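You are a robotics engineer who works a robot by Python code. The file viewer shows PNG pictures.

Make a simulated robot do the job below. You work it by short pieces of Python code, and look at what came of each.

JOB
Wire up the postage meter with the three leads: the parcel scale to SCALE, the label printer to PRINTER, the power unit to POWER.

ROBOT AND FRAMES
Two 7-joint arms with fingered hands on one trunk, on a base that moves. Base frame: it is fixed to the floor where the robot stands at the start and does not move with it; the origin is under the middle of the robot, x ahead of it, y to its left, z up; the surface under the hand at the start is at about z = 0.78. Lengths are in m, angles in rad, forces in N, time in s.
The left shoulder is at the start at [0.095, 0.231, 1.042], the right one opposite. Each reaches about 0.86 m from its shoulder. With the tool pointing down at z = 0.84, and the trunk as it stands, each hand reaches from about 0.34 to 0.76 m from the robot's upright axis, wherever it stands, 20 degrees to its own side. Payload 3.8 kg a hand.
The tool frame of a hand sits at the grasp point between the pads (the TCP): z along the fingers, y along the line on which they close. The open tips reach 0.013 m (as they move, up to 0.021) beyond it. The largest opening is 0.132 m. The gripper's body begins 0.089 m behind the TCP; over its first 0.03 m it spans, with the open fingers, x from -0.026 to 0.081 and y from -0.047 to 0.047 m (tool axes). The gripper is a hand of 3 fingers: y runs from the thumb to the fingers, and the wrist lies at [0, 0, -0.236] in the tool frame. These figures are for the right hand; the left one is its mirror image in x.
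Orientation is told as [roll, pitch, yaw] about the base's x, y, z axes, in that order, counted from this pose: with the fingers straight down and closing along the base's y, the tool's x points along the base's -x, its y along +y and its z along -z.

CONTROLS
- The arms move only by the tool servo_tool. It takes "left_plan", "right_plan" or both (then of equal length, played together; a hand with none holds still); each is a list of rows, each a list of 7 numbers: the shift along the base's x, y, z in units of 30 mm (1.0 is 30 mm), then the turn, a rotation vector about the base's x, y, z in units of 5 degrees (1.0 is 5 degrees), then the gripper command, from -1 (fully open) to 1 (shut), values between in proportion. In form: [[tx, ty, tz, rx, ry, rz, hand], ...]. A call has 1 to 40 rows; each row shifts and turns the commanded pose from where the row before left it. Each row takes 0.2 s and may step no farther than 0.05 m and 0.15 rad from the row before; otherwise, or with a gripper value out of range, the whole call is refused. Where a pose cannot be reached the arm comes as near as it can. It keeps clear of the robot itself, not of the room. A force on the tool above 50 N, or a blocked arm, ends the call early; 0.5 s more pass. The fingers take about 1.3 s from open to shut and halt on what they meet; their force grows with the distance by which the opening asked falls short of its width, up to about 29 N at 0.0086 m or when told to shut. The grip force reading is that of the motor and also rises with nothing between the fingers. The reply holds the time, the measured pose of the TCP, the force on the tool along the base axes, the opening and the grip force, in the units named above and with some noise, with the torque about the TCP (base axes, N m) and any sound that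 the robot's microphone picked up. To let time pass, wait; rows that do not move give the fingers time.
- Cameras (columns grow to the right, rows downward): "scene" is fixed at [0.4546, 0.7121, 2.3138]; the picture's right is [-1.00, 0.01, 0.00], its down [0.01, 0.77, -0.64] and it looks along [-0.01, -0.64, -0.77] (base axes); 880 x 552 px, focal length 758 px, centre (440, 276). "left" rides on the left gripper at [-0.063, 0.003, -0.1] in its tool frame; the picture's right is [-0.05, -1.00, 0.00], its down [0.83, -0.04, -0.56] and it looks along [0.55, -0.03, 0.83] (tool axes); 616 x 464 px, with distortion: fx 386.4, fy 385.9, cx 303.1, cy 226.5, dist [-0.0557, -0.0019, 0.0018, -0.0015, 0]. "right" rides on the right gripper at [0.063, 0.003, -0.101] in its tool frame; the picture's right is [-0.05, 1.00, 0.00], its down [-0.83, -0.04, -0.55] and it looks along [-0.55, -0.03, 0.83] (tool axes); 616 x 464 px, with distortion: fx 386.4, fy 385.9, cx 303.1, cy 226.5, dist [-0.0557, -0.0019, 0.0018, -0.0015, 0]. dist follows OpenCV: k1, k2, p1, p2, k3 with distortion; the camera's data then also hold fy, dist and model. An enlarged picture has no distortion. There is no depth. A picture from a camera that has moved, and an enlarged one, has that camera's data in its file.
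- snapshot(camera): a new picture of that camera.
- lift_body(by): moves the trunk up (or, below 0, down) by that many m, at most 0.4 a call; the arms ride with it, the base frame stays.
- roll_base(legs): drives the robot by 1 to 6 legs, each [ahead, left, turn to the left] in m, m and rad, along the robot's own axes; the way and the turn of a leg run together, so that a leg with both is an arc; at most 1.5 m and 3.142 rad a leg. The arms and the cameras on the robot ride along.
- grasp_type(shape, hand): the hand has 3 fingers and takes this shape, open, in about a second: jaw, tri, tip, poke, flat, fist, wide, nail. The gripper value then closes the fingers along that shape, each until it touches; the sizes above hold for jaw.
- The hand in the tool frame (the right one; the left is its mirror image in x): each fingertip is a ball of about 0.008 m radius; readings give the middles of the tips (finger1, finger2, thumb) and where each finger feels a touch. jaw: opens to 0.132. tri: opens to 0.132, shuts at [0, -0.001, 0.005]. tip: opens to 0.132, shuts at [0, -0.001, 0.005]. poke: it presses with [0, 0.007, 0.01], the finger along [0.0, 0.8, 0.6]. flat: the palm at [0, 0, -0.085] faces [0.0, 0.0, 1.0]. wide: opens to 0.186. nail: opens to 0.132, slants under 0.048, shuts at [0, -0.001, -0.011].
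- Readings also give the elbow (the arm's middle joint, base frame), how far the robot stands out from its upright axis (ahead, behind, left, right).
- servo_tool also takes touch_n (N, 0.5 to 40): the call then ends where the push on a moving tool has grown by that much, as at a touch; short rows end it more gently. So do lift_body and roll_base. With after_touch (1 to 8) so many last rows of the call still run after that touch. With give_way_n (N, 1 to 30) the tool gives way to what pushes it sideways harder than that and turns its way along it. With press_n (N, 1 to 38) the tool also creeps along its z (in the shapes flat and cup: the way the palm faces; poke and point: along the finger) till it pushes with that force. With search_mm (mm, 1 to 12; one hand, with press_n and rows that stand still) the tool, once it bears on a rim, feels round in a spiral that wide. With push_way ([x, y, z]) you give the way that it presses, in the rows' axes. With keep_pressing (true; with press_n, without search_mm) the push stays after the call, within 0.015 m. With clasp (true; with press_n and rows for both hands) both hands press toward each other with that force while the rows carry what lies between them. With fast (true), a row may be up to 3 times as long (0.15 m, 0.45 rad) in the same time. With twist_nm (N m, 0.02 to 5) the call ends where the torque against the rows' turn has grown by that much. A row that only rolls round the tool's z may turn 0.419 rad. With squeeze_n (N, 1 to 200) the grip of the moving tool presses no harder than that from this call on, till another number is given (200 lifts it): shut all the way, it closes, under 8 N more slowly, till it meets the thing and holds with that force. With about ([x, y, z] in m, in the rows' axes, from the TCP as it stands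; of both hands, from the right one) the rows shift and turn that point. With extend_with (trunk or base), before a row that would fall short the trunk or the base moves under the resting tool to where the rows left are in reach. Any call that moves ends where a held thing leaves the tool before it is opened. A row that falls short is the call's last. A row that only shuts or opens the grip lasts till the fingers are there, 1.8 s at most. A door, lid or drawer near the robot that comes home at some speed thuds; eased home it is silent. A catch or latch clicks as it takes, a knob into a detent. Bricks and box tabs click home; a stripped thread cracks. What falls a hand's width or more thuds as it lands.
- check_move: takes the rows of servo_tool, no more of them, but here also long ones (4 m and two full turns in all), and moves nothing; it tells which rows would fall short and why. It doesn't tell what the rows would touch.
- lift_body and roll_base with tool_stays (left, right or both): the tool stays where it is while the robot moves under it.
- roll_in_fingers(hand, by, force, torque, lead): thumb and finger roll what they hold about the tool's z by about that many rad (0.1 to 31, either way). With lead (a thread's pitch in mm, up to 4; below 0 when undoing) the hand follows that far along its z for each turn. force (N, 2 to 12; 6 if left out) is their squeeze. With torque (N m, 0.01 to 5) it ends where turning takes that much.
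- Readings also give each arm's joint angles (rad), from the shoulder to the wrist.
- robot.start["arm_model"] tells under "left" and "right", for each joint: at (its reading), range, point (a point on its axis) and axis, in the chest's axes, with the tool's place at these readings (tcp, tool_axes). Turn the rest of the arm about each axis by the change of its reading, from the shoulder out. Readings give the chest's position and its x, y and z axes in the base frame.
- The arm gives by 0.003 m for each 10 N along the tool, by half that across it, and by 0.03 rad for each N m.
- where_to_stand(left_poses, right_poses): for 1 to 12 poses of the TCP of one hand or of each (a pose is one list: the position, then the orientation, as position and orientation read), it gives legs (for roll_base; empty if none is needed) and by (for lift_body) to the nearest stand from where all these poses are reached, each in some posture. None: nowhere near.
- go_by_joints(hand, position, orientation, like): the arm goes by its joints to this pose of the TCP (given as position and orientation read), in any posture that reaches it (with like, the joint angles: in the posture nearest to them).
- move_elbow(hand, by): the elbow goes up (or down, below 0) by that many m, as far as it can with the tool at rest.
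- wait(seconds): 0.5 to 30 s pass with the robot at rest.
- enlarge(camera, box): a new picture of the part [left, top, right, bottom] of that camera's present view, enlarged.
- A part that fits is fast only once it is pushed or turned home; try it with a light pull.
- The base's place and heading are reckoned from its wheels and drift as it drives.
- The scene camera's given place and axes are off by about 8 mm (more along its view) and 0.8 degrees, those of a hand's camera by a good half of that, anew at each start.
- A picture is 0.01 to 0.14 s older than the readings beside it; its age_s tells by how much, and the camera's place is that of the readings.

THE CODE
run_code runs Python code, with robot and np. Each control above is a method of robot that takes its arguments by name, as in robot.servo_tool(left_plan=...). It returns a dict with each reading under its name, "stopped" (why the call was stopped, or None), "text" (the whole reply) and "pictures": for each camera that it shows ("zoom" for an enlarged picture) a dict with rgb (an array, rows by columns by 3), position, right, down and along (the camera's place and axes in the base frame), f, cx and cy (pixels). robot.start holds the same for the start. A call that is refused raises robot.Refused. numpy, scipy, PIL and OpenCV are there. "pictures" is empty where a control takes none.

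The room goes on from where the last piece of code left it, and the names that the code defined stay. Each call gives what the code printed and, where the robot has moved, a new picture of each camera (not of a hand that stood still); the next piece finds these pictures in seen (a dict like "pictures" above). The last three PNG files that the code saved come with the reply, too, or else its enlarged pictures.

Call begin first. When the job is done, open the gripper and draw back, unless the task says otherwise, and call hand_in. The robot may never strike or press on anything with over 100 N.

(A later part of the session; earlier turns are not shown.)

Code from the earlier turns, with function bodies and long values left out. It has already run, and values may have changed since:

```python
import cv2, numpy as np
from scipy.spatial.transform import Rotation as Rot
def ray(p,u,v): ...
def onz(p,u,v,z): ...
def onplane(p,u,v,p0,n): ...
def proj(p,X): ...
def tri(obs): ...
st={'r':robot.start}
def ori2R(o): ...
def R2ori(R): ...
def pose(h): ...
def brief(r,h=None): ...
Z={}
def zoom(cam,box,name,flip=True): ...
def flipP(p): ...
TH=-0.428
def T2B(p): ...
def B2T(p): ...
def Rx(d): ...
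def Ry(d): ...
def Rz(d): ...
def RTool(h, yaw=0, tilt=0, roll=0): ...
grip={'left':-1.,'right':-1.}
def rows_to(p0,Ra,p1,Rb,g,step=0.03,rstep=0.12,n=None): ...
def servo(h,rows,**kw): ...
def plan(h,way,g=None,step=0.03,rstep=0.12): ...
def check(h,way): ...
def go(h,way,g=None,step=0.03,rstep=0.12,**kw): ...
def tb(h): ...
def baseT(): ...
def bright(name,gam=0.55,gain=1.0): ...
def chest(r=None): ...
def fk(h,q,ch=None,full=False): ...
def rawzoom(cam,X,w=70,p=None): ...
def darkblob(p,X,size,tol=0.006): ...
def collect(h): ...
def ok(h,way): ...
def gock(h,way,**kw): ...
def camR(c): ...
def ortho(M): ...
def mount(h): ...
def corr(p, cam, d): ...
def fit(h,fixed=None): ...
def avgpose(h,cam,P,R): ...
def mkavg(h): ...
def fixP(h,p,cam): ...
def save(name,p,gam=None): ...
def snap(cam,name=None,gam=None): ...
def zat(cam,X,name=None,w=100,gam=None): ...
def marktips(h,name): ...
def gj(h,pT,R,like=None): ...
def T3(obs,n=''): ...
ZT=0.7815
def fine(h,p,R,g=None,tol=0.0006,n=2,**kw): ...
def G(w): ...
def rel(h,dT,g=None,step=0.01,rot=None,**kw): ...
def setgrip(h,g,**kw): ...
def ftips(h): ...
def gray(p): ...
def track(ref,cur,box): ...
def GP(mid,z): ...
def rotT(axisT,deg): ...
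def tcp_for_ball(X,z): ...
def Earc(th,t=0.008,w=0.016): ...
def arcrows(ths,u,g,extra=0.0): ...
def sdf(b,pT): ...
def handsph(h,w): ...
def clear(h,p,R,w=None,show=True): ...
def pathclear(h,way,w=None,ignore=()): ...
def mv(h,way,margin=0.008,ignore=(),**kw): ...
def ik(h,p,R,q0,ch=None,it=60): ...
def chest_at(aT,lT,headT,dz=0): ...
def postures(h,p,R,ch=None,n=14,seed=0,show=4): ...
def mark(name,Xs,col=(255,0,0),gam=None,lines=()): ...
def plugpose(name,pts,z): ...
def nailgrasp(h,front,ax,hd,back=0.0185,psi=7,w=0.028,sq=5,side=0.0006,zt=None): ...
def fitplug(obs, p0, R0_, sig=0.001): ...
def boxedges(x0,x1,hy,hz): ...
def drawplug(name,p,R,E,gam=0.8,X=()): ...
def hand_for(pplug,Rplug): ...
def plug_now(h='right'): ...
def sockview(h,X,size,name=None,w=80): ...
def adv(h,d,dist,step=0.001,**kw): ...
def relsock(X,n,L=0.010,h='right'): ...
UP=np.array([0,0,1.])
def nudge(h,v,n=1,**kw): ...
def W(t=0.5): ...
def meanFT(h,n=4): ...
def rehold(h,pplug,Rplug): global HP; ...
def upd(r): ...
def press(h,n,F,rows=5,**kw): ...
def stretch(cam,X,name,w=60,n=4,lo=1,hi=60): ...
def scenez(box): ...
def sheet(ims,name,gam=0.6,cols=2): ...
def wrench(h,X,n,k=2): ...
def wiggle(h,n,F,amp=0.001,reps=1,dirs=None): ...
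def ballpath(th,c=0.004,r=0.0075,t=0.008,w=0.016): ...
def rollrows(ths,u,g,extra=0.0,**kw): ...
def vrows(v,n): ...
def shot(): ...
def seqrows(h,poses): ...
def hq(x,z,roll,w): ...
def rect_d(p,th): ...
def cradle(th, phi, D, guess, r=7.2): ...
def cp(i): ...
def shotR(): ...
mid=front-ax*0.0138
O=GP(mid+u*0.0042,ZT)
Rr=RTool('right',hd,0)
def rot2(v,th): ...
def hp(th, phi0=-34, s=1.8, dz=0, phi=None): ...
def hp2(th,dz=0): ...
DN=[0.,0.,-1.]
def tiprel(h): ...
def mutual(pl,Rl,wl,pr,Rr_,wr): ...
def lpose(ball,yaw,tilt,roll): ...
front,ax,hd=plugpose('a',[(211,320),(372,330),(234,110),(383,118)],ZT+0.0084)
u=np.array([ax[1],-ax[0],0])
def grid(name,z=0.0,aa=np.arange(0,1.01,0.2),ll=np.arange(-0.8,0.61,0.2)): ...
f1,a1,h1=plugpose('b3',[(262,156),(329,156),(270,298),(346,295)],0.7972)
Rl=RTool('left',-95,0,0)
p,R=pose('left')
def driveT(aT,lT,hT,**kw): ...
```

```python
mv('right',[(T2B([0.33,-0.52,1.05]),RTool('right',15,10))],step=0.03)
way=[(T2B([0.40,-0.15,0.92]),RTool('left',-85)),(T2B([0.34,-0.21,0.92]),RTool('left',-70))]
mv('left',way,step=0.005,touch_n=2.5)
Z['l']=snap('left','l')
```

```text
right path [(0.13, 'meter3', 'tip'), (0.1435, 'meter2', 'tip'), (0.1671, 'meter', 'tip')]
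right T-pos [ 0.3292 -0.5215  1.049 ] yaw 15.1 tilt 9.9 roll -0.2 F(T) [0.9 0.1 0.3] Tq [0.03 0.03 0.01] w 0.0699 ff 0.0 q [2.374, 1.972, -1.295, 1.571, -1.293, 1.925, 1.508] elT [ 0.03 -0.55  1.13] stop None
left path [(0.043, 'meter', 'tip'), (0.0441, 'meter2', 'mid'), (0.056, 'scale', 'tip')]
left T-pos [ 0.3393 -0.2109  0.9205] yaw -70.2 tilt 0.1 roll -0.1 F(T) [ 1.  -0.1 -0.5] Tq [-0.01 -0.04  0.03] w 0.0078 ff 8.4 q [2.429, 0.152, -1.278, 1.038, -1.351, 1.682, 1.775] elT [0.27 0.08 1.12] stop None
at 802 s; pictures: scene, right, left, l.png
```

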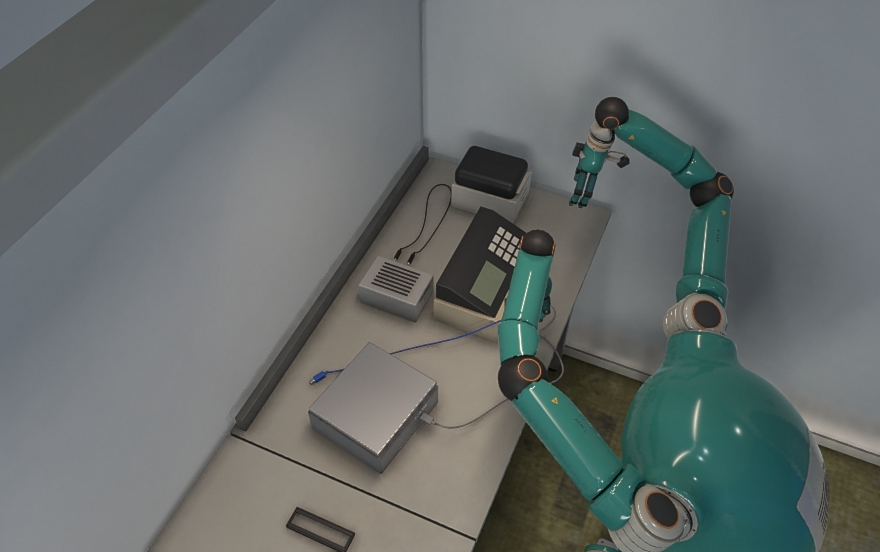

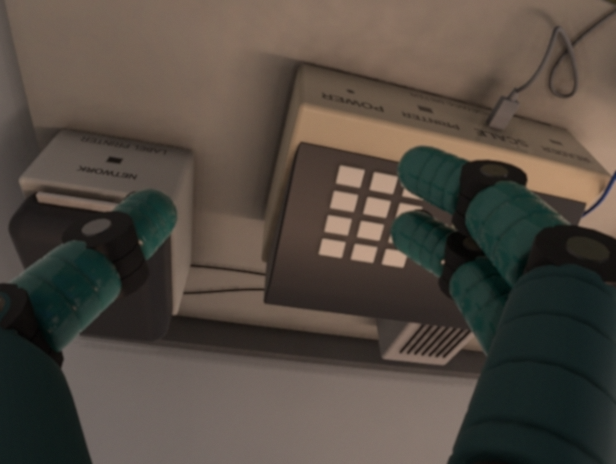

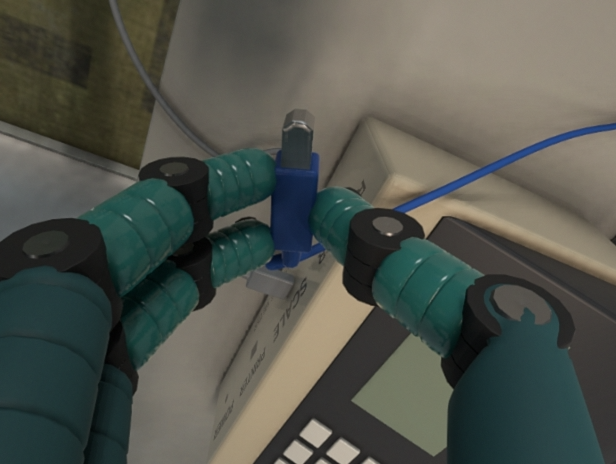

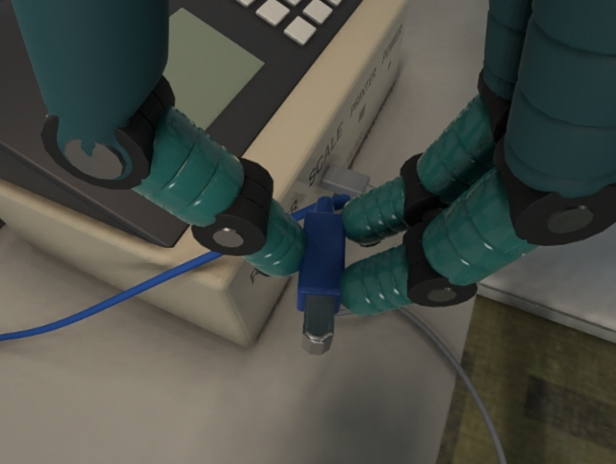

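```python
mv('left',[(T2B([0.33,-0.21,0.98]),None)],step=0.005,touch_n=2.5)
r=upd(robot.roll_base(legs=[[0,0,-0.33]],touch_n=3)); print(r['stopped']); baseT(); tb('left'); tb('right')
Z['l']=snap('left','l')
```

```text
left path [(0.0493, 'meter', 'tip'), (0.0545, 'meter2', 'mid'), (0.0821, 'meter3', 'prox')]
left T-pos [ 0.3308 -0.2099  0.9807] yaw -70.2 tilt 0.1 roll -0.1 F(T) [-0.3  0.2 -0.3] Tq [-0.02  0.01 -0.01] w 0.0083 ff 7.8 q [2.529, 0.154, -1.223, 0.965, -1.295, 1.775, 1.754] elT [0.26 0.07 1.15] stop None
None
base T [-0.1067 -0.0107] head -18.67842412126484
left T-pos [ 0.2427 -0.3408  0.9812] yaw -89.1 tilt 0.1 roll -0.1 F(T) [ 0.1 -0.2  0.1] Tq [-0.02  0.04 -0.02] w 0.0087 ff 7.3 q [2.529, 0.154, -1.223, 0.965, -1.295, 1.775, 1.754] elT [ 0.26 -0.05  1.15] stop None
right T-pos [ 0.1393 -0.6354  1.0487] yaw -3.8 tilt 9.9 roll -0.1 F(T) [ 0.4  0.5 -0.2] Tq [ 0.04 -0.   -0.03] w 0.0699 ff 0.1 q [2.374, 1.972, -1.295, 1.573, -1.292, 1.925, 1.51] elT [-0.15 -0.57  1.13] stop None
at 812 s; pictures: scene, right, left, l.png
```

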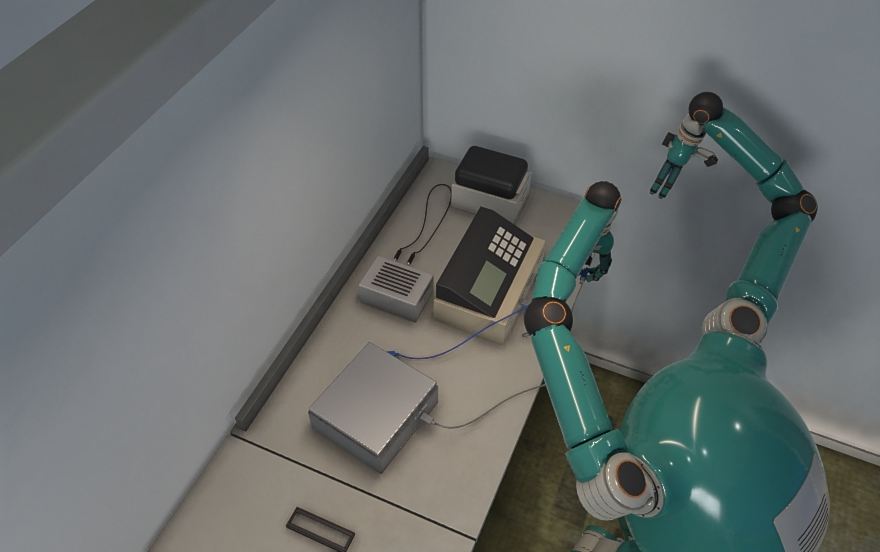

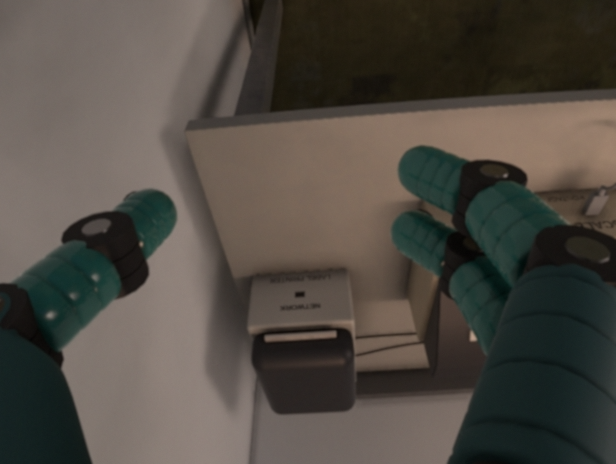

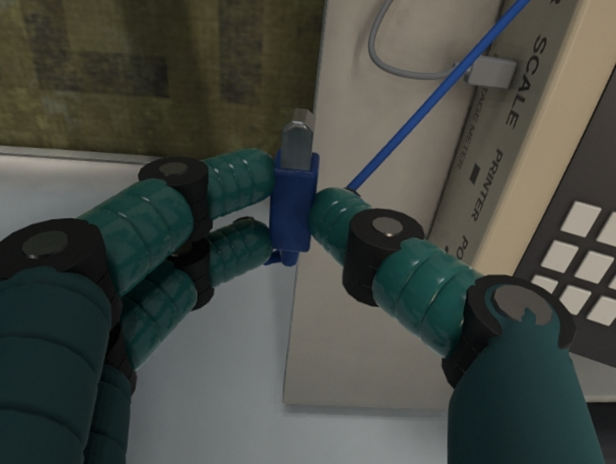

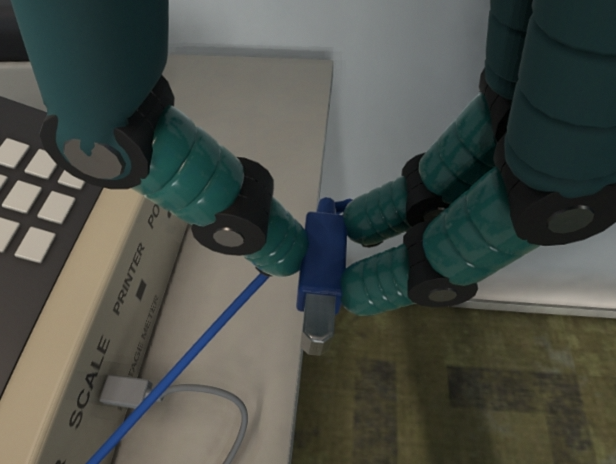

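```python
r=upd(robot.roll_base(legs=[[0,0,0.326]])); baseT(); tb('left')
mv('left',[(T2B([0.31,-0.21,0.90]),RTool('left',-80)),(T2B([0.33,-0.16,0.86]),RTool('left',-95)),(T2B([0.39,-0.10,0.84]),RTool('left',-105)),(T2B([0.415,-0.07,0.825]),RTool('left',-105))],step=0.01)
Z['l']=snap('left','l')
```

```text
base T [-0.1115 -0.0107] head 0.34377467707849424
left T-pos [ 0.3317 -0.207   0.981 ] yaw -69.8 tilt 0.1 roll 0.0 F(T) [-0.1 -0.6 -0.3] Tq [0.01 0.03 0.  ] w 0.0088 ff 8.0 q [2.529, 0.154, -1.223, 0.965, -1.295, 1.773, 1.754] elT [0.26 0.08 1.15] stop None
left path [(0.0305, 'table', 'tip'), (0.0308, 'meter', 'mid'), (0.0487, 'scale', 'cam')]
left T-pos [ 0.4136 -0.0681  0.8251] yaw -105.0 tilt 0.1 roll 0.0 F(T) [ 0.4 -0.5 -0.7] Tq [ 0.03 -0.04 -0.02] w 0.0087 ff 8.6 q [2.157, 0.52, -1.34, 1.374, -1.485, 1.573, 1.052] elT [0.31 0.21 1.06] stop None
at 823 s; pictures: scene, right, left, l.png
```

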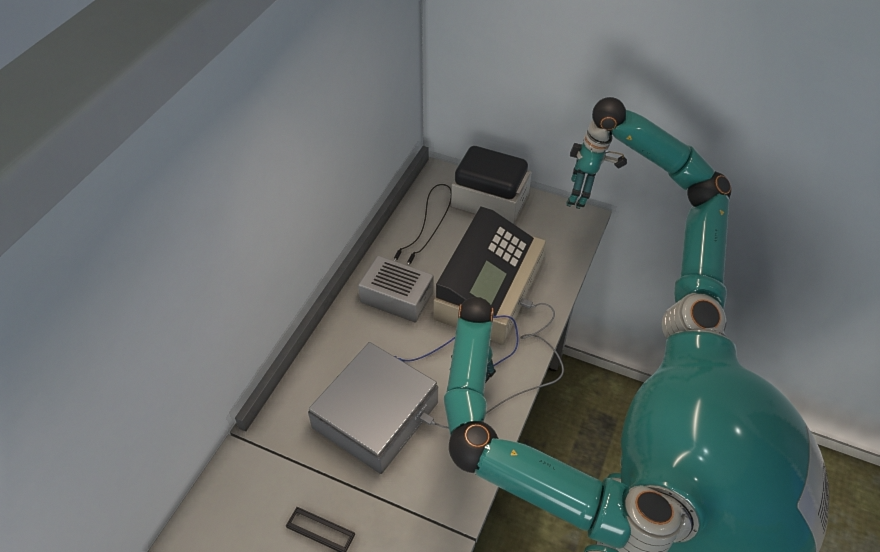

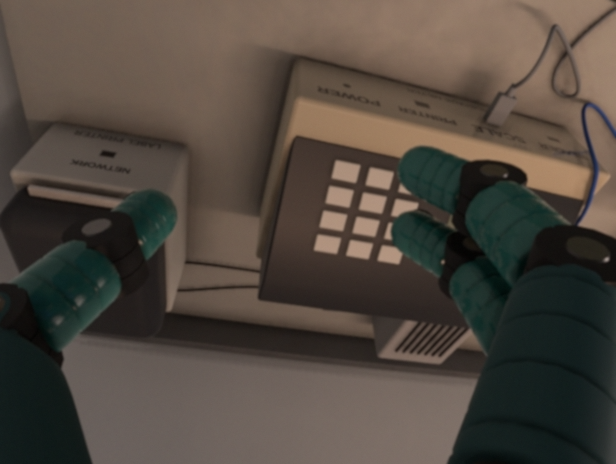

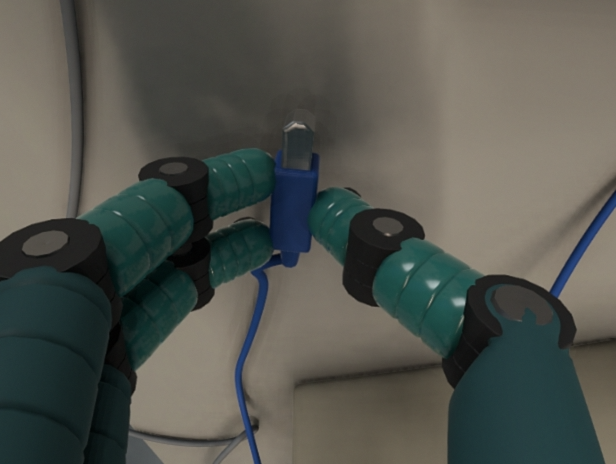

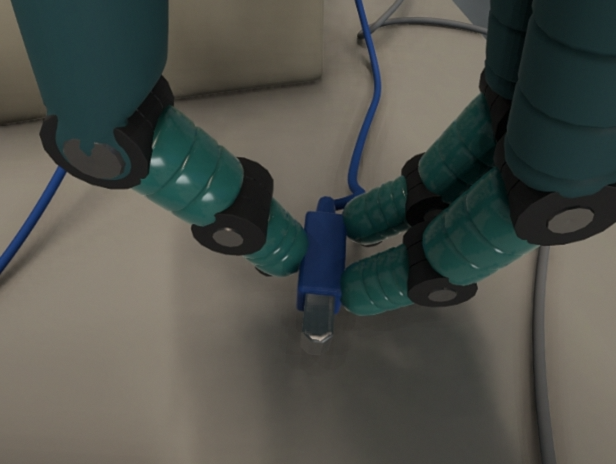

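```python
p,R=pose('left')
go('left',[(GP(p,0.803),R)],step=0.005); rel('left',[0,0,-0.007],step=0.001,touch_n=2); tb('left')
setgrip('left',G(0.03)); 
rel('left',[0,0,0.05],step=0.008)
Z['a']=zat('left',GP(p,0.795),'a',w=200)
mv('left',[(T2B([0.40,0.0,0.93]),RTool('left',-95,15))],step=0.02); setgrip('left',-1)
mv('left',[(T2B([0.375,0.12,0.90]),RTool('left',-85,40)),(T2B([0.375,0.14,0.87]),RTool('left',-85,42))],step=0.02)
upd(robot.grasp_type(shape='jaw',hand='right')); grip['right']=-1; setgrip('right',G(0.04))
mv('right',[(T2B([0.38,-0.3,1.02]),RTool('right',35,5)),(T2B([0.40,-0.13,0.93]),RTool('right',65,0)),(T2B([0.412,-0.08,0.845]),RTool('right',75,0))],step=0.03)
Z['r']=snap('right','r'); Z['a']=zat('right',GP(p,0.795),'a',w=150)
```

```text
STOPPED stopped in row 7 (left hand): the force on the tool changed by as much as was asked; the commanded pose now lies on the row's line, as far along as the tool got
left T-pos [ 0.4148 -0.0684  0.7987] yaw -105.0 tilt -0.1 roll -0.1 F(T) [ 0.6 -0.7  0.6] Tq [ 0.01 -0.    0.03] w 0.0087 ff 7.7 q [2.117, 0.504, -1.365, 1.368, -1.52, 1.534, 1.051] elT [0.31 0.21 1.04] stop stopped in row 7 (left hand): the force on the tool changed by as much as was asked; the commanded pose now lies on the row's line, as far along as the tool got
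left path [(0.0442, 'scale', 'mid'), (0.0532, 'table', 'tip'), (0.1035, 'meter2', 'box')]
left T-pos [ 0.3996 -0.0007  0.9293] yaw -95.1 tilt 14.9 roll -0.1 F(T) [-0.3  0.3  0.3] Tq [ 0.02 -0.05  0.  ] w 0.0279 ff 0.0 q [2.14, 0.885, -1.122, 1.648, -1.3, 1.55, 1.185] elT [0.29 0.33 1.09] stop None
left path [(0.0338, 'scale', 'tip'), (0.0688, 'table', 'tip'), (0.1916, 'meter3', 'tip')]
left T-pos [0.3765 0.1402 0.8724] yaw -84.5 tilt 42.2 roll -0.3 F(T) [ 0.1  1.  -0.6] Tq [ 0.    0.02 -0.02] w 0.1305 ff 0.1 q [1.555, 1.532, -0.901, 2.002, -1.014, 1.007, 0.815] elT [0.15 0.5  1.04] stop None
right path [(0.0437, 'meter3', 'mid'), (0.0493, 'meter2', 'tip'), (0.0505, 'table', 'tip')]
right T-pos [ 0.4118 -0.0793  0.8472] yaw 74.7 tilt 0.1 roll 0.2 F(T) [-0.3  0.3 -1. ] Tq [ 0.01 -0.02 -0.01] w 0.0398 ff 0.2 q [2.171, 0.937, -1.408, 1.71, -1.389, 1.524, 1.525] elT [ 0.29 -0.36  1.09] stop None
at 843 s; pictures: scene, right, left, r.png, a.png
```

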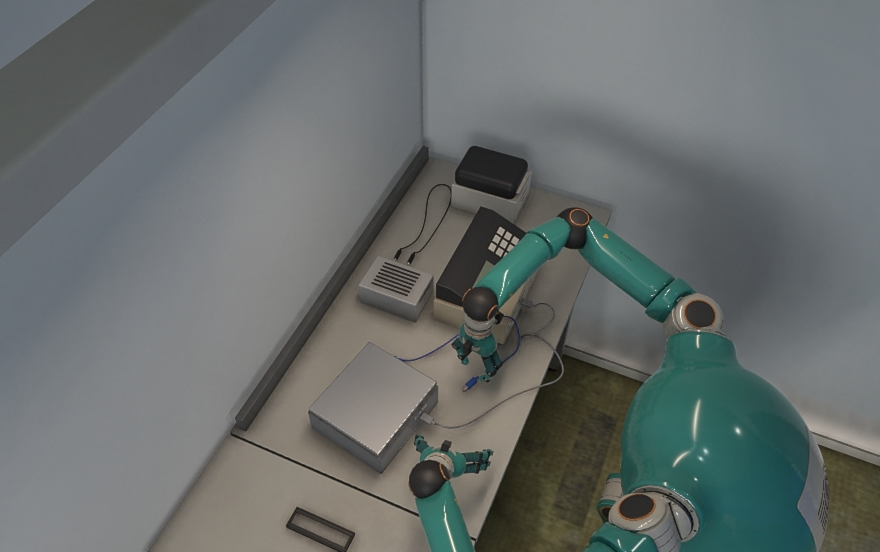

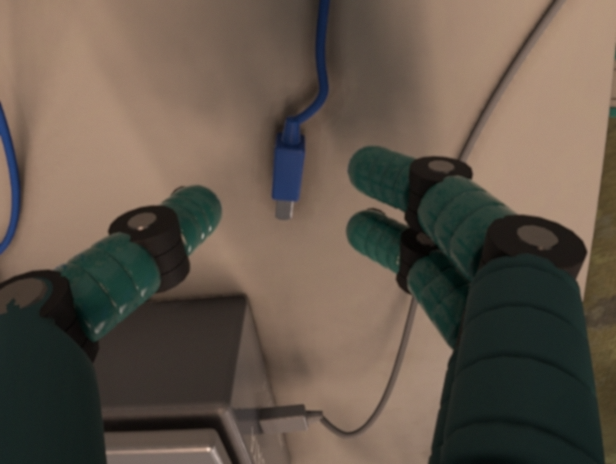

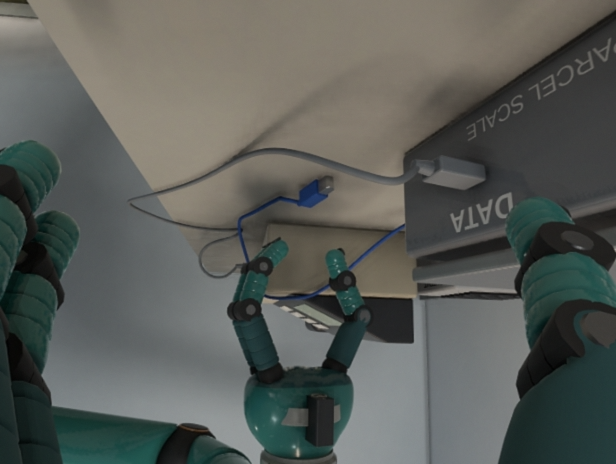

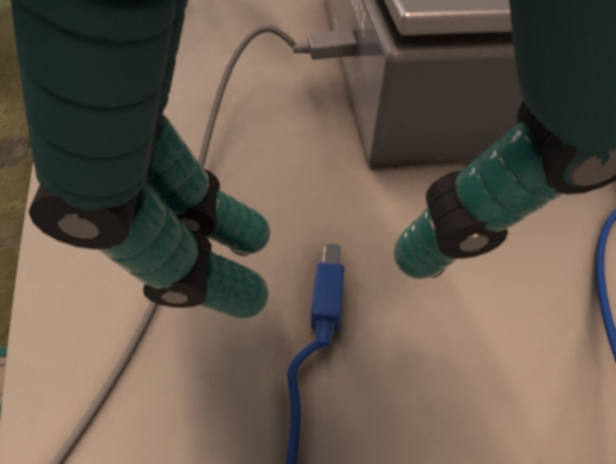

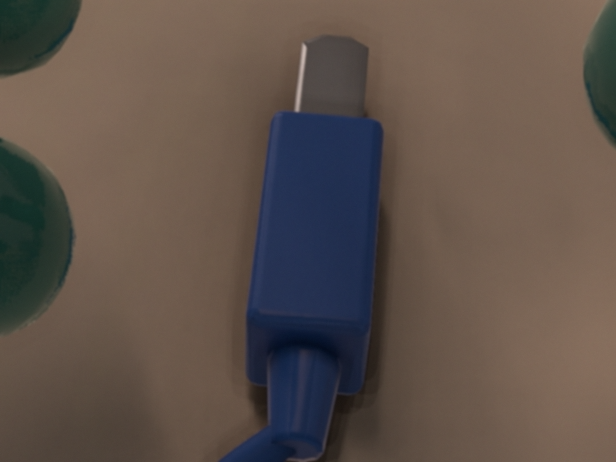

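```python
def setup_roll(front,ax_,hd_,t,L=0.027):
    global mid,u,O,Rr,ax,hd
    ax=ax_; hd=hd_; mid=front-ax*(L/2+0.0008); u=np.array([ax[1],-ax[0],0]); O=GP(mid+u*t/2,ZT); Rr=RTool('right',hd,0)
def hpb(th,dz=0):
    phi=-27+th*15/30 if th<=30 else th-42
    s=3.3+7.6*np.radians(th-phi-27)
    T=rot2([-s,23.3],th); x=T-rot2([10.7,-3.8],phi)
    return O+u*x[0]/1000+UP*(x[1]/1000+dz),Rot.from_rotvec(ax*np.radians(phi)).as_matrix()@Rr
front,ax_,hd_=plugpose('a',[(247,310),(371,324),(274,111),(383,120)],0.7972)
setup_roll(front,ax_,hd_,0.0124)
setgrip('right',G(0.012),squeeze_n=5); setgrip('right',G(0.003)); ftips('right')
mv('right',[hpb(0,0.03),hpb(0,0.018)],step=0.008,margin=0.002)
p,R=hpb(0,0.003); go('right',[(p,R)],step=0.003); tb('right'); print(B2T(p))
Z['b']=zat('left',GP(mid,0.80),'b',w=100); Z['c']=zat('right',GP(mid,0.80),'c',w=200)
```

```text
front [ 0.4198 -0.0568  0.7972] hd 65.5 len 0.0239 w 0.0127 0.0121
[[0.0125, 0.0078, 0.0039], [-0.0115, 0.0084, 0.0043], [0.0006, -0.0083, 0.003]] []
right path [(0.0228, 'table', 'tip'), (0.0723, 'meter2', 'cam'), (0.0738, 'scale', 'tip')]
right T-pos [ 0.4072 -0.0669  0.8201] yaw 65.7 tilt -0.1 roll -27.1 F(T) [-0.6  0.2 -0.6] Tq [ 0.05 -0.01 -0.02] w 0.0023 ff 0.0 q [2.229, 0.813, -1.576, 1.997, -1.857, 1.562, 2.128] elT [ 0.3  -0.32  1.1 ] stop None
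right T-pos [ 0.4074 -0.0669  0.8055] yaw 65.7 tilt -0.1 roll -27.1 F(T) [-1.3  0.9  0.3] Tq [-0.02 -0.05 -0.01] w 0.0023 ff 0.0 q [2.204, 0.799, -1.59, 1.995, -1.887, 1.552, 2.142] elT [ 0.31 -0.31  1.09] stop None
[ 0.4063 -0.0663  0.8063]
at 849 s; pictures: scene, right, b.png, c.png
```

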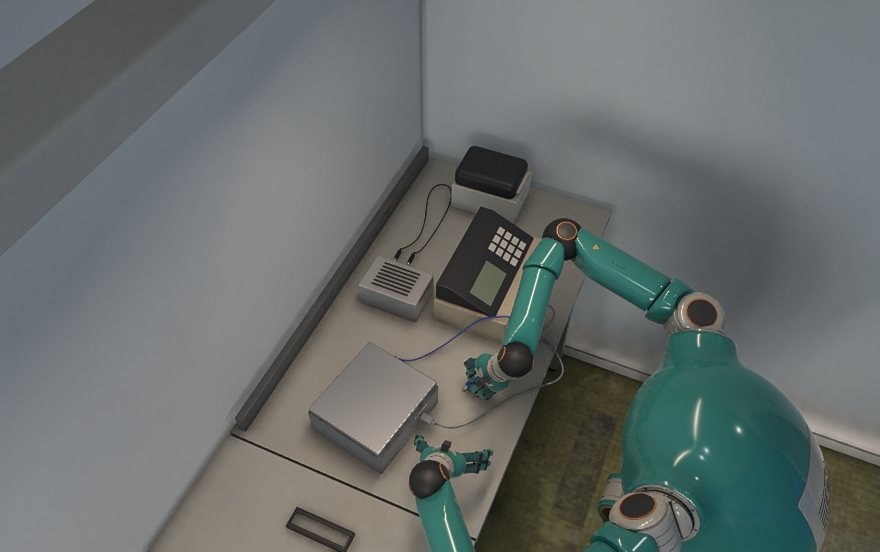

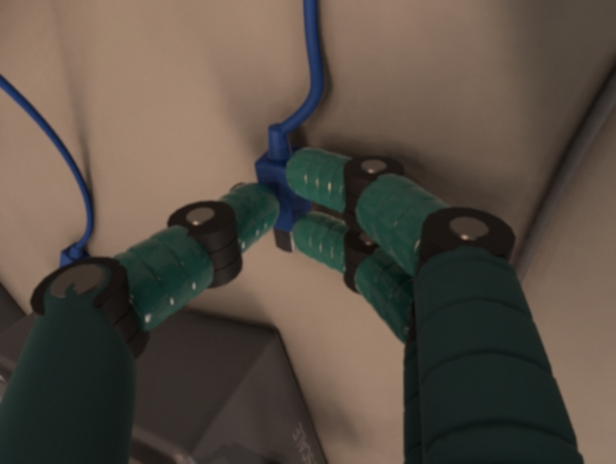

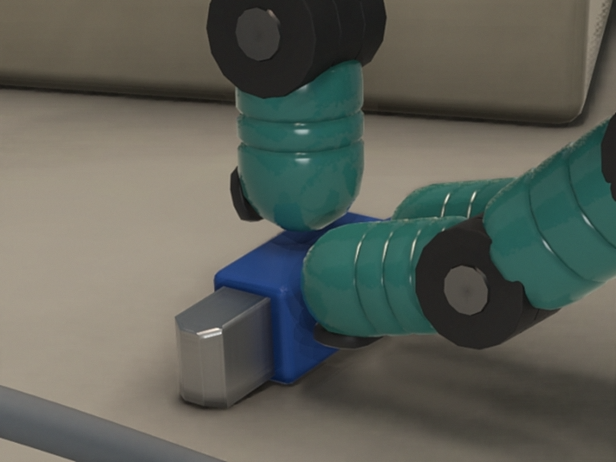

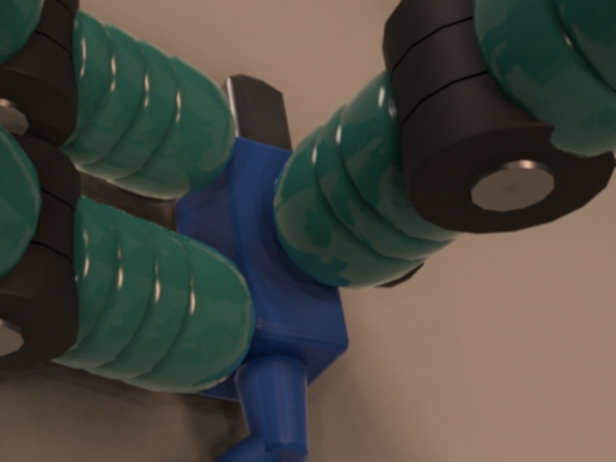

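```python
servo('right',[[0,0,0,0,0,0,grip['right']]]*8,press_n=2.5,push_way=DN); tb('right'); ftips('right')
Z['b']=zat('left',GP(mid,0.80),'b',w=100); Z['c']=zat('right',GP(mid,0.80),'c',w=200)
BLUE=boxedges if False else None
```

```text
right T-pos [ 0.4087 -0.0666  0.8017] yaw 65.7 tilt -0.0 roll -27.2 F(T) [-0.3 -0.3  2.6] Tq [-0.   -0.04 -0.03] w 0.0026 ff 0.1 q [2.196, 0.798, -1.593, 1.995, -1.899, 1.548, 2.147] elT [ 0.3  -0.31  1.09] stop None
[[0.0124, 0.0089, 0.0054], [-0.0114, 0.01, 0.0045], [-0.0002, -0.0107, 0.0044]] ['right_touch: [-, -, [-0.0004, -0.0071, 0.0109]]']
at 851 s; pictures: scene, right, b.png, c.png
```

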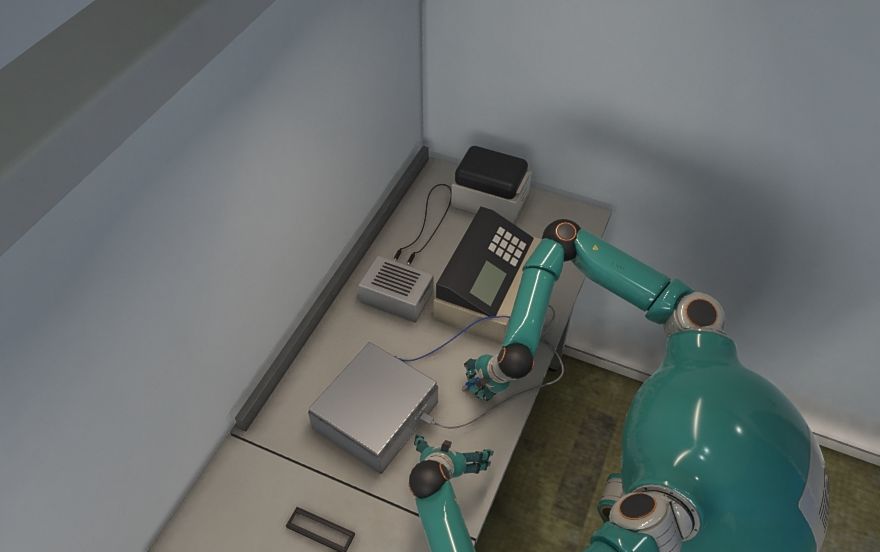

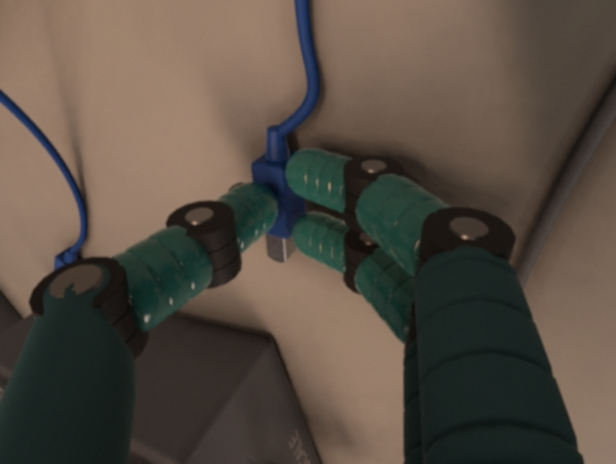

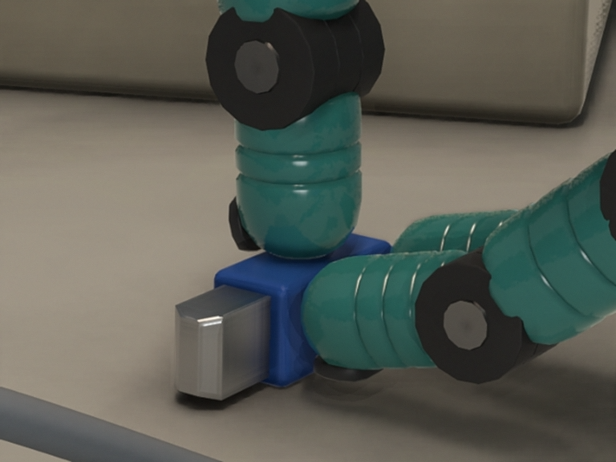

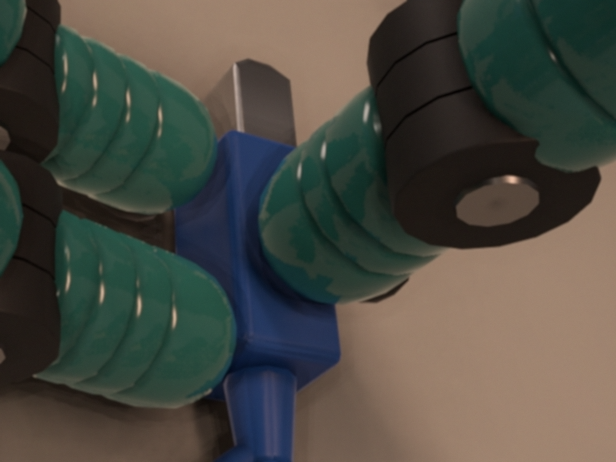

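```python
zt=ZT+0.0162
fl,rl_,rr=onz(Z['c'],233,131,zt),onz(Z['c'],250,350,zt),onz(Z['c'],339,357,zt)
print('len',np.linalg.norm(fl-rl_),'w',np.linalg.norm(rr-rl_),'hd',np.degrees(np.arctan2(*B2T(fl-rl_)[[1,0]])))
front=fl+u*0.0062; tiprel('right')
gg=grip['right']
rows=seqrows('right',[hpb(t)+(gg,) for t in np.linspace(0,35,15)])
servo('right',rows,press_n=2.5,push_way=DN); tb('right'); ftips('right'); print(B2T(hpb(35)[0]))
Z['b']=zat('left',GP(mid,0.80),'b',w=100); Z['c']=zat('right',GP(mid+u*0.01,0.795),'c',w=200)
```

```text
len 0.026594247362389817 w 0.010712153882822774 hd 64.9298350567963
right tip rel front (fwd,right,up) [-0.024  -0.0111  0.0113]
right tip rel front (fwd,right,up) [-0.0002 -0.0126  0.0116]
right tip rel front (fwd,right,up) [-0.0114  0.0058  0.0212]
right T-pos [ 0.4187 -0.0718  0.8048] yaw 65.4 tilt -0.2 roll -7.3 F(T) [-0.4 -0.3  2.8] Tq [0.   0.02 0.02] w 0.0023 ff 0.0 q [2.124, 0.88, -1.468, 1.765, -1.581, 1.463, 1.798] elT [ 0.3  -0.34  1.08] stop None
[[0.0119, 0.0099, 0.0039], [-0.0126, 0.0098, 0.0059], [-0.0001, -0.0108, 0.0047]] ['right_touch: [[0.0115, 0.0051, 0.0112], [-0.01, 0.0059, 0.0122], [0.0, -0.0065, 0.0098]]']
[ 0.4177 -0.0715  0.8061]
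at 854 s; pictures: scene, right, b.png, c.png
```

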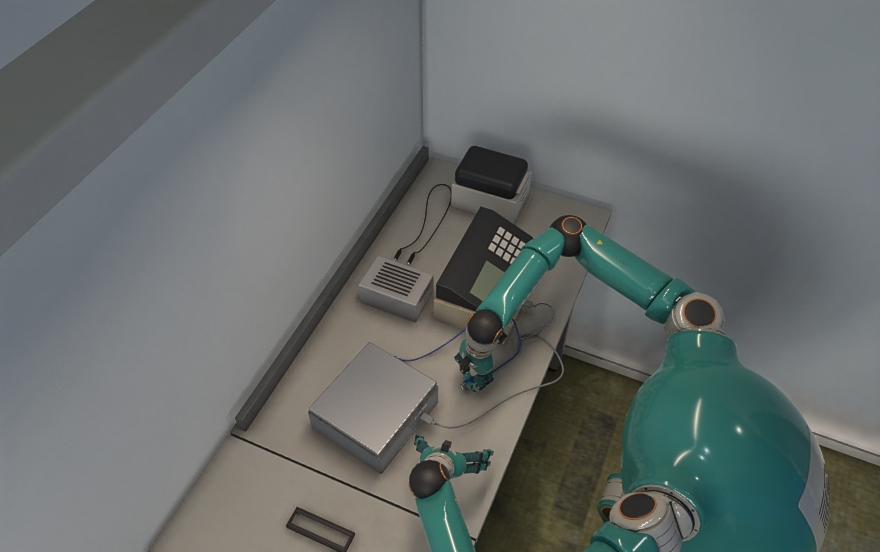

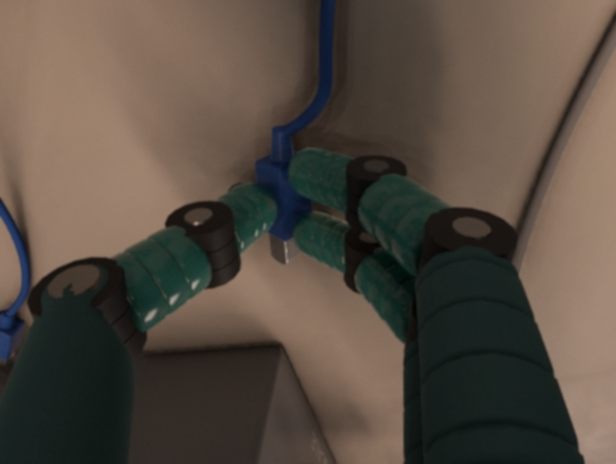

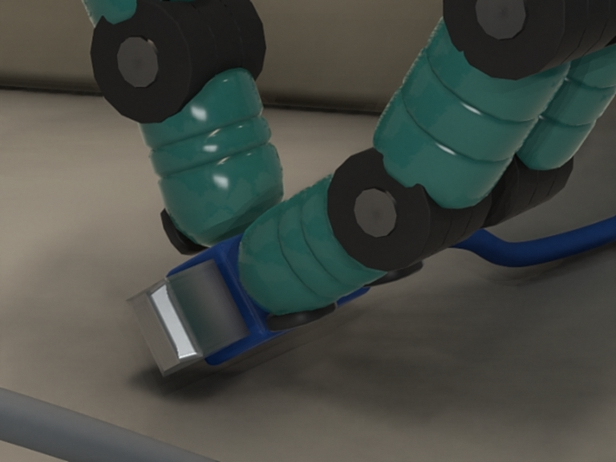

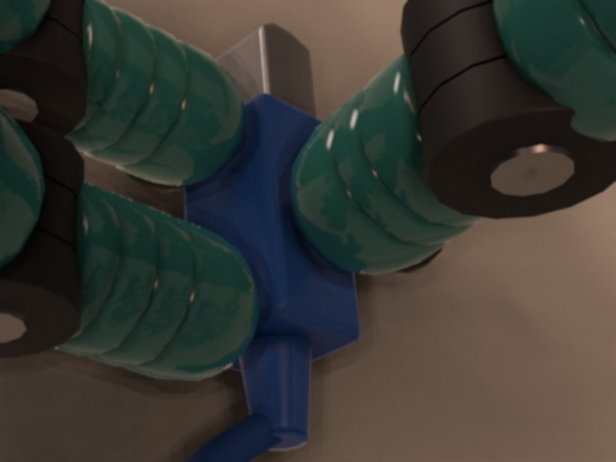

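```python
rows=seqrows('right',[hpb(t)+(gg,) for t in np.linspace(35,66,14)])
servo('right',rows,press_n=2.5,push_way=DN); tb('right'); ftips('right'); print(B2T(hpb(66)[0]))
Z['b0']=zat('left',GP(mid+u*0.01,0.795),'b0',w=100)
p,R=pose('right')
R2=Rot.from_rotvec(ax*np.radians(-10)).as_matrix()@R
rows=rows_to(p,R,p+u*0.007+UP*0.001,R2,gg,n=8)
servo('right',rows,press_n=2.5,push_way=DN); tb('right'); ftips('right')
Z['b']=zat('left',GP(mid+u*0.01,0.795),'b',w=100); Z['c']=zat('right',GP(mid+u*0.012,0.79),'c',w=200)
```

```text
right T-pos [ 0.4296 -0.0769  0.8023] yaw 65.5 tilt -0.1 roll 23.9 F(T) [1.5 0.1 1.4] Tq [-0.04 -0.01 -0.04] w 0.0031 ff 0.0 q [1.99, 0.799, -1.337, 1.232, -1.143, 1.63, 1.312] elT [ 0.31 -0.33  1.03] stop None
[[0.0116, 0.0082, 0.005], [-0.0124, 0.0085, 0.0046], [0.0, -0.0103, 0.0043]] ['right_touch: [[0.0114, 0.0037, 0.0111], [-0.0123, 0.0044, 0.0116], [0.0001, -0.0057, 0.0101]]']
[ 0.4295 -0.0769  0.8036]
right T-pos [ 0.4369 -0.0802  0.8043] yaw 65.6 tilt 0.3 roll 14.0 F(T) [-0.3  0.7  5. ] Tq [ 0.05  0.04 -0.02] w 0.0043 ff 0.1 q [2.025, 0.848, -1.365, 1.386, -1.267, 1.55, 1.412] elT [ 0.3  -0.34  1.05] stop None
[[0.0116, 0.0082, 0.005], [-0.0126, 0.0114, 0.005], [0.0, -0.0103, 0.0043]] ['right_touch: [[0.0099, 0.0071, 0.0138], [-0.0105, 0.0096, 0.0141], -]']
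at 859 s; pictures: scene, right, b0.png, b.png, c.png
```

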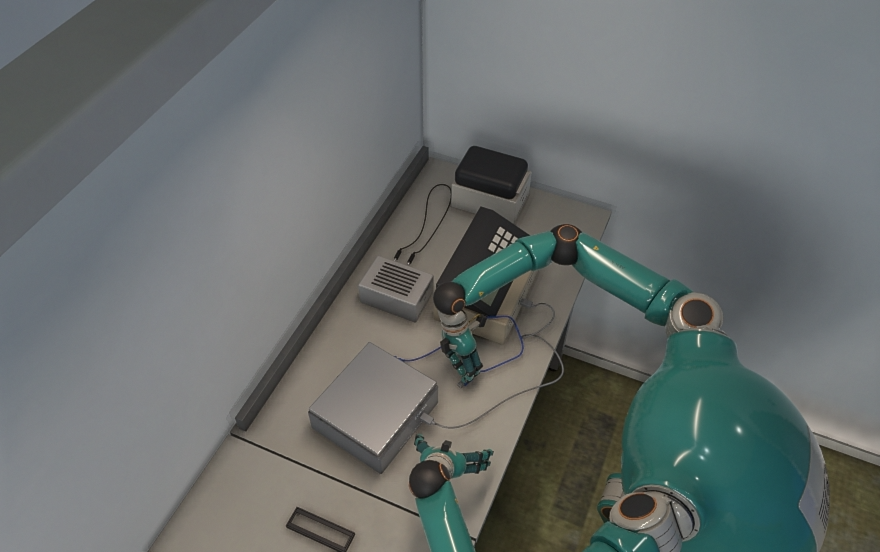

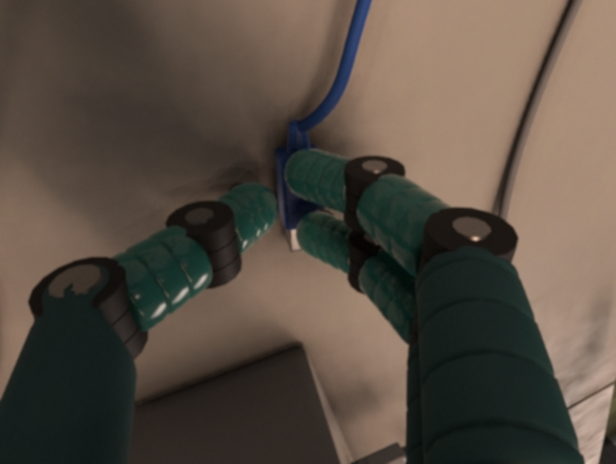

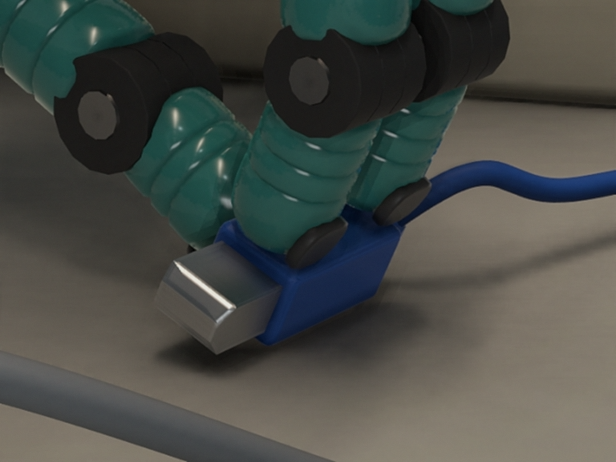

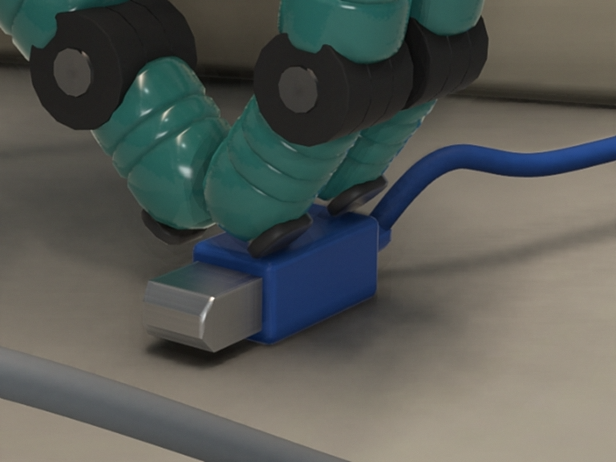

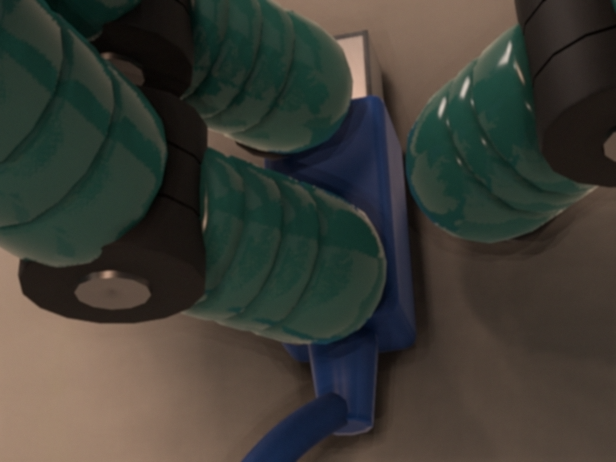

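```python
rel('right',[0,0,0.0035],step=0.0007); W(1); tb('right'); ftips('right')
Z['b']=zat('left',GP(mid+u*0.01,0.795),'b',w=100); Z['c']=zat('right',GP(mid+u*0.012,0.79),'c',w=200)
```

```text
right T-pos [ 0.4369 -0.0814  0.8073] yaw 65.6 tilt 0.2 roll 13.9 F(T) [-0.6 -0.2 -0.3] Tq [-0.02  0.01  0.  ] w 0.0032 ff 0.0 q [2.03, 0.846, -1.365, 1.384, -1.265, 1.555, 1.412] elT [ 0.3  -0.34  1.05] stop None
[[0.0114, 0.0102, 0.0058], [-0.0112, 0.0094, 0.0053], [0.0, -0.0103, 0.0043]] []
at 861 s; pictures: scene, b.png, c.png
```

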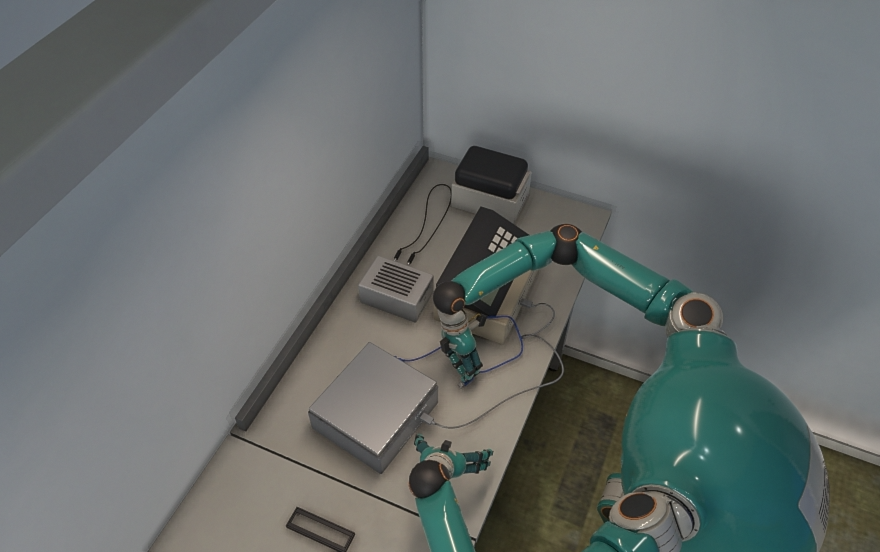

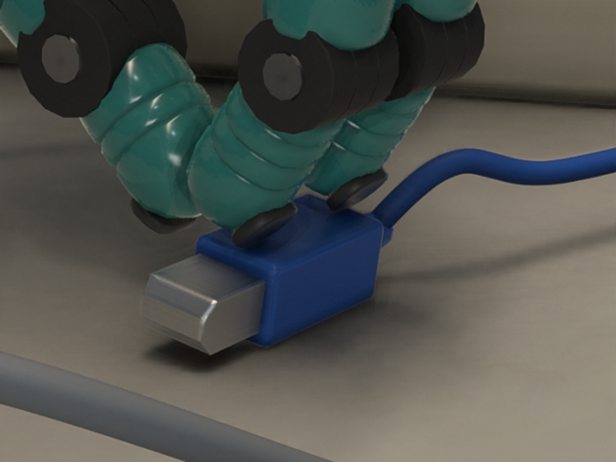

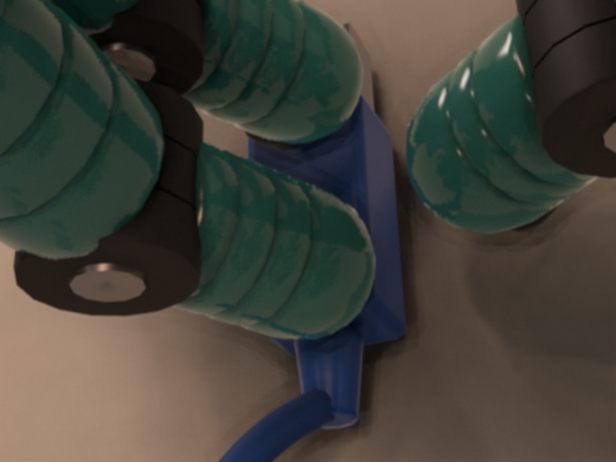

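```python
nudge('right',-UP*0.001)
p,R=pose('right')
C=p+R@np.array([-0.013,0.0096,0.0141]); Q=Rot.from_rotvec(-u*np.radians(12)).as_matrix()
p1=C+Q@(p-C)+UP*0.0007; p2=p1-ax*0.016+u*0.001
rows=rows_to(p,R,p1,Q@R,gg,n=5)+rows_to(p1,Q@R,p2,Q@R,gg,n=10)
servo('right',rows); tb('right'); ftips('right')
servo('right',[[0,0,0,0,0,0,grip['right']]]*7,press_n=1.5,push_way=DN); tb('right'); ftips('right')
Z['b']=zat('left',GP(mid+u*0.01,0.795),'b',w=100); Z['c']=zat('right',GP(mid+u*0.012,0.79),'c',w=200)
```

```text
right T-pos [ 0.4332 -0.0934  0.8093] yaw 65.7 tilt -11.8 roll 13.9 F(T) [0.2 0.6 0.3] Tq [ 0.   -0.01 -0.02] w 0.0032 ff 0.1 q [2.086, 0.738, -1.435, 1.244, -1.262, 1.728, 1.428] elT [ 0.31 -0.3   1.05] stop None
[[0.0114, 0.0102, 0.0058], [-0.0112, 0.0094, 0.0053], [0.0, -0.0103, 0.0043]] []
right T-pos [ 0.4325 -0.0925  0.8073] yaw 65.7 tilt -11.8 roll 13.9 F(T) [-1.1  0.5  0.7] Tq [ 0.03 -0.02 -0.01] w 0.0032 ff 0.0 q [2.084, 0.738, -1.435, 1.244, -1.262, 1.728, 1.428] elT [ 0.31 -0.3   1.05] stop None
[[0.0114, 0.0102, 0.0058], [-0.012, 0.0083, 0.0046], [0.0, -0.0103, 0.0043]] ['right_touch: [-, [-0.0161, 0.0084, 0.0135], -]']
at 867 s; pictures: scene, right, b.png, c.png
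```

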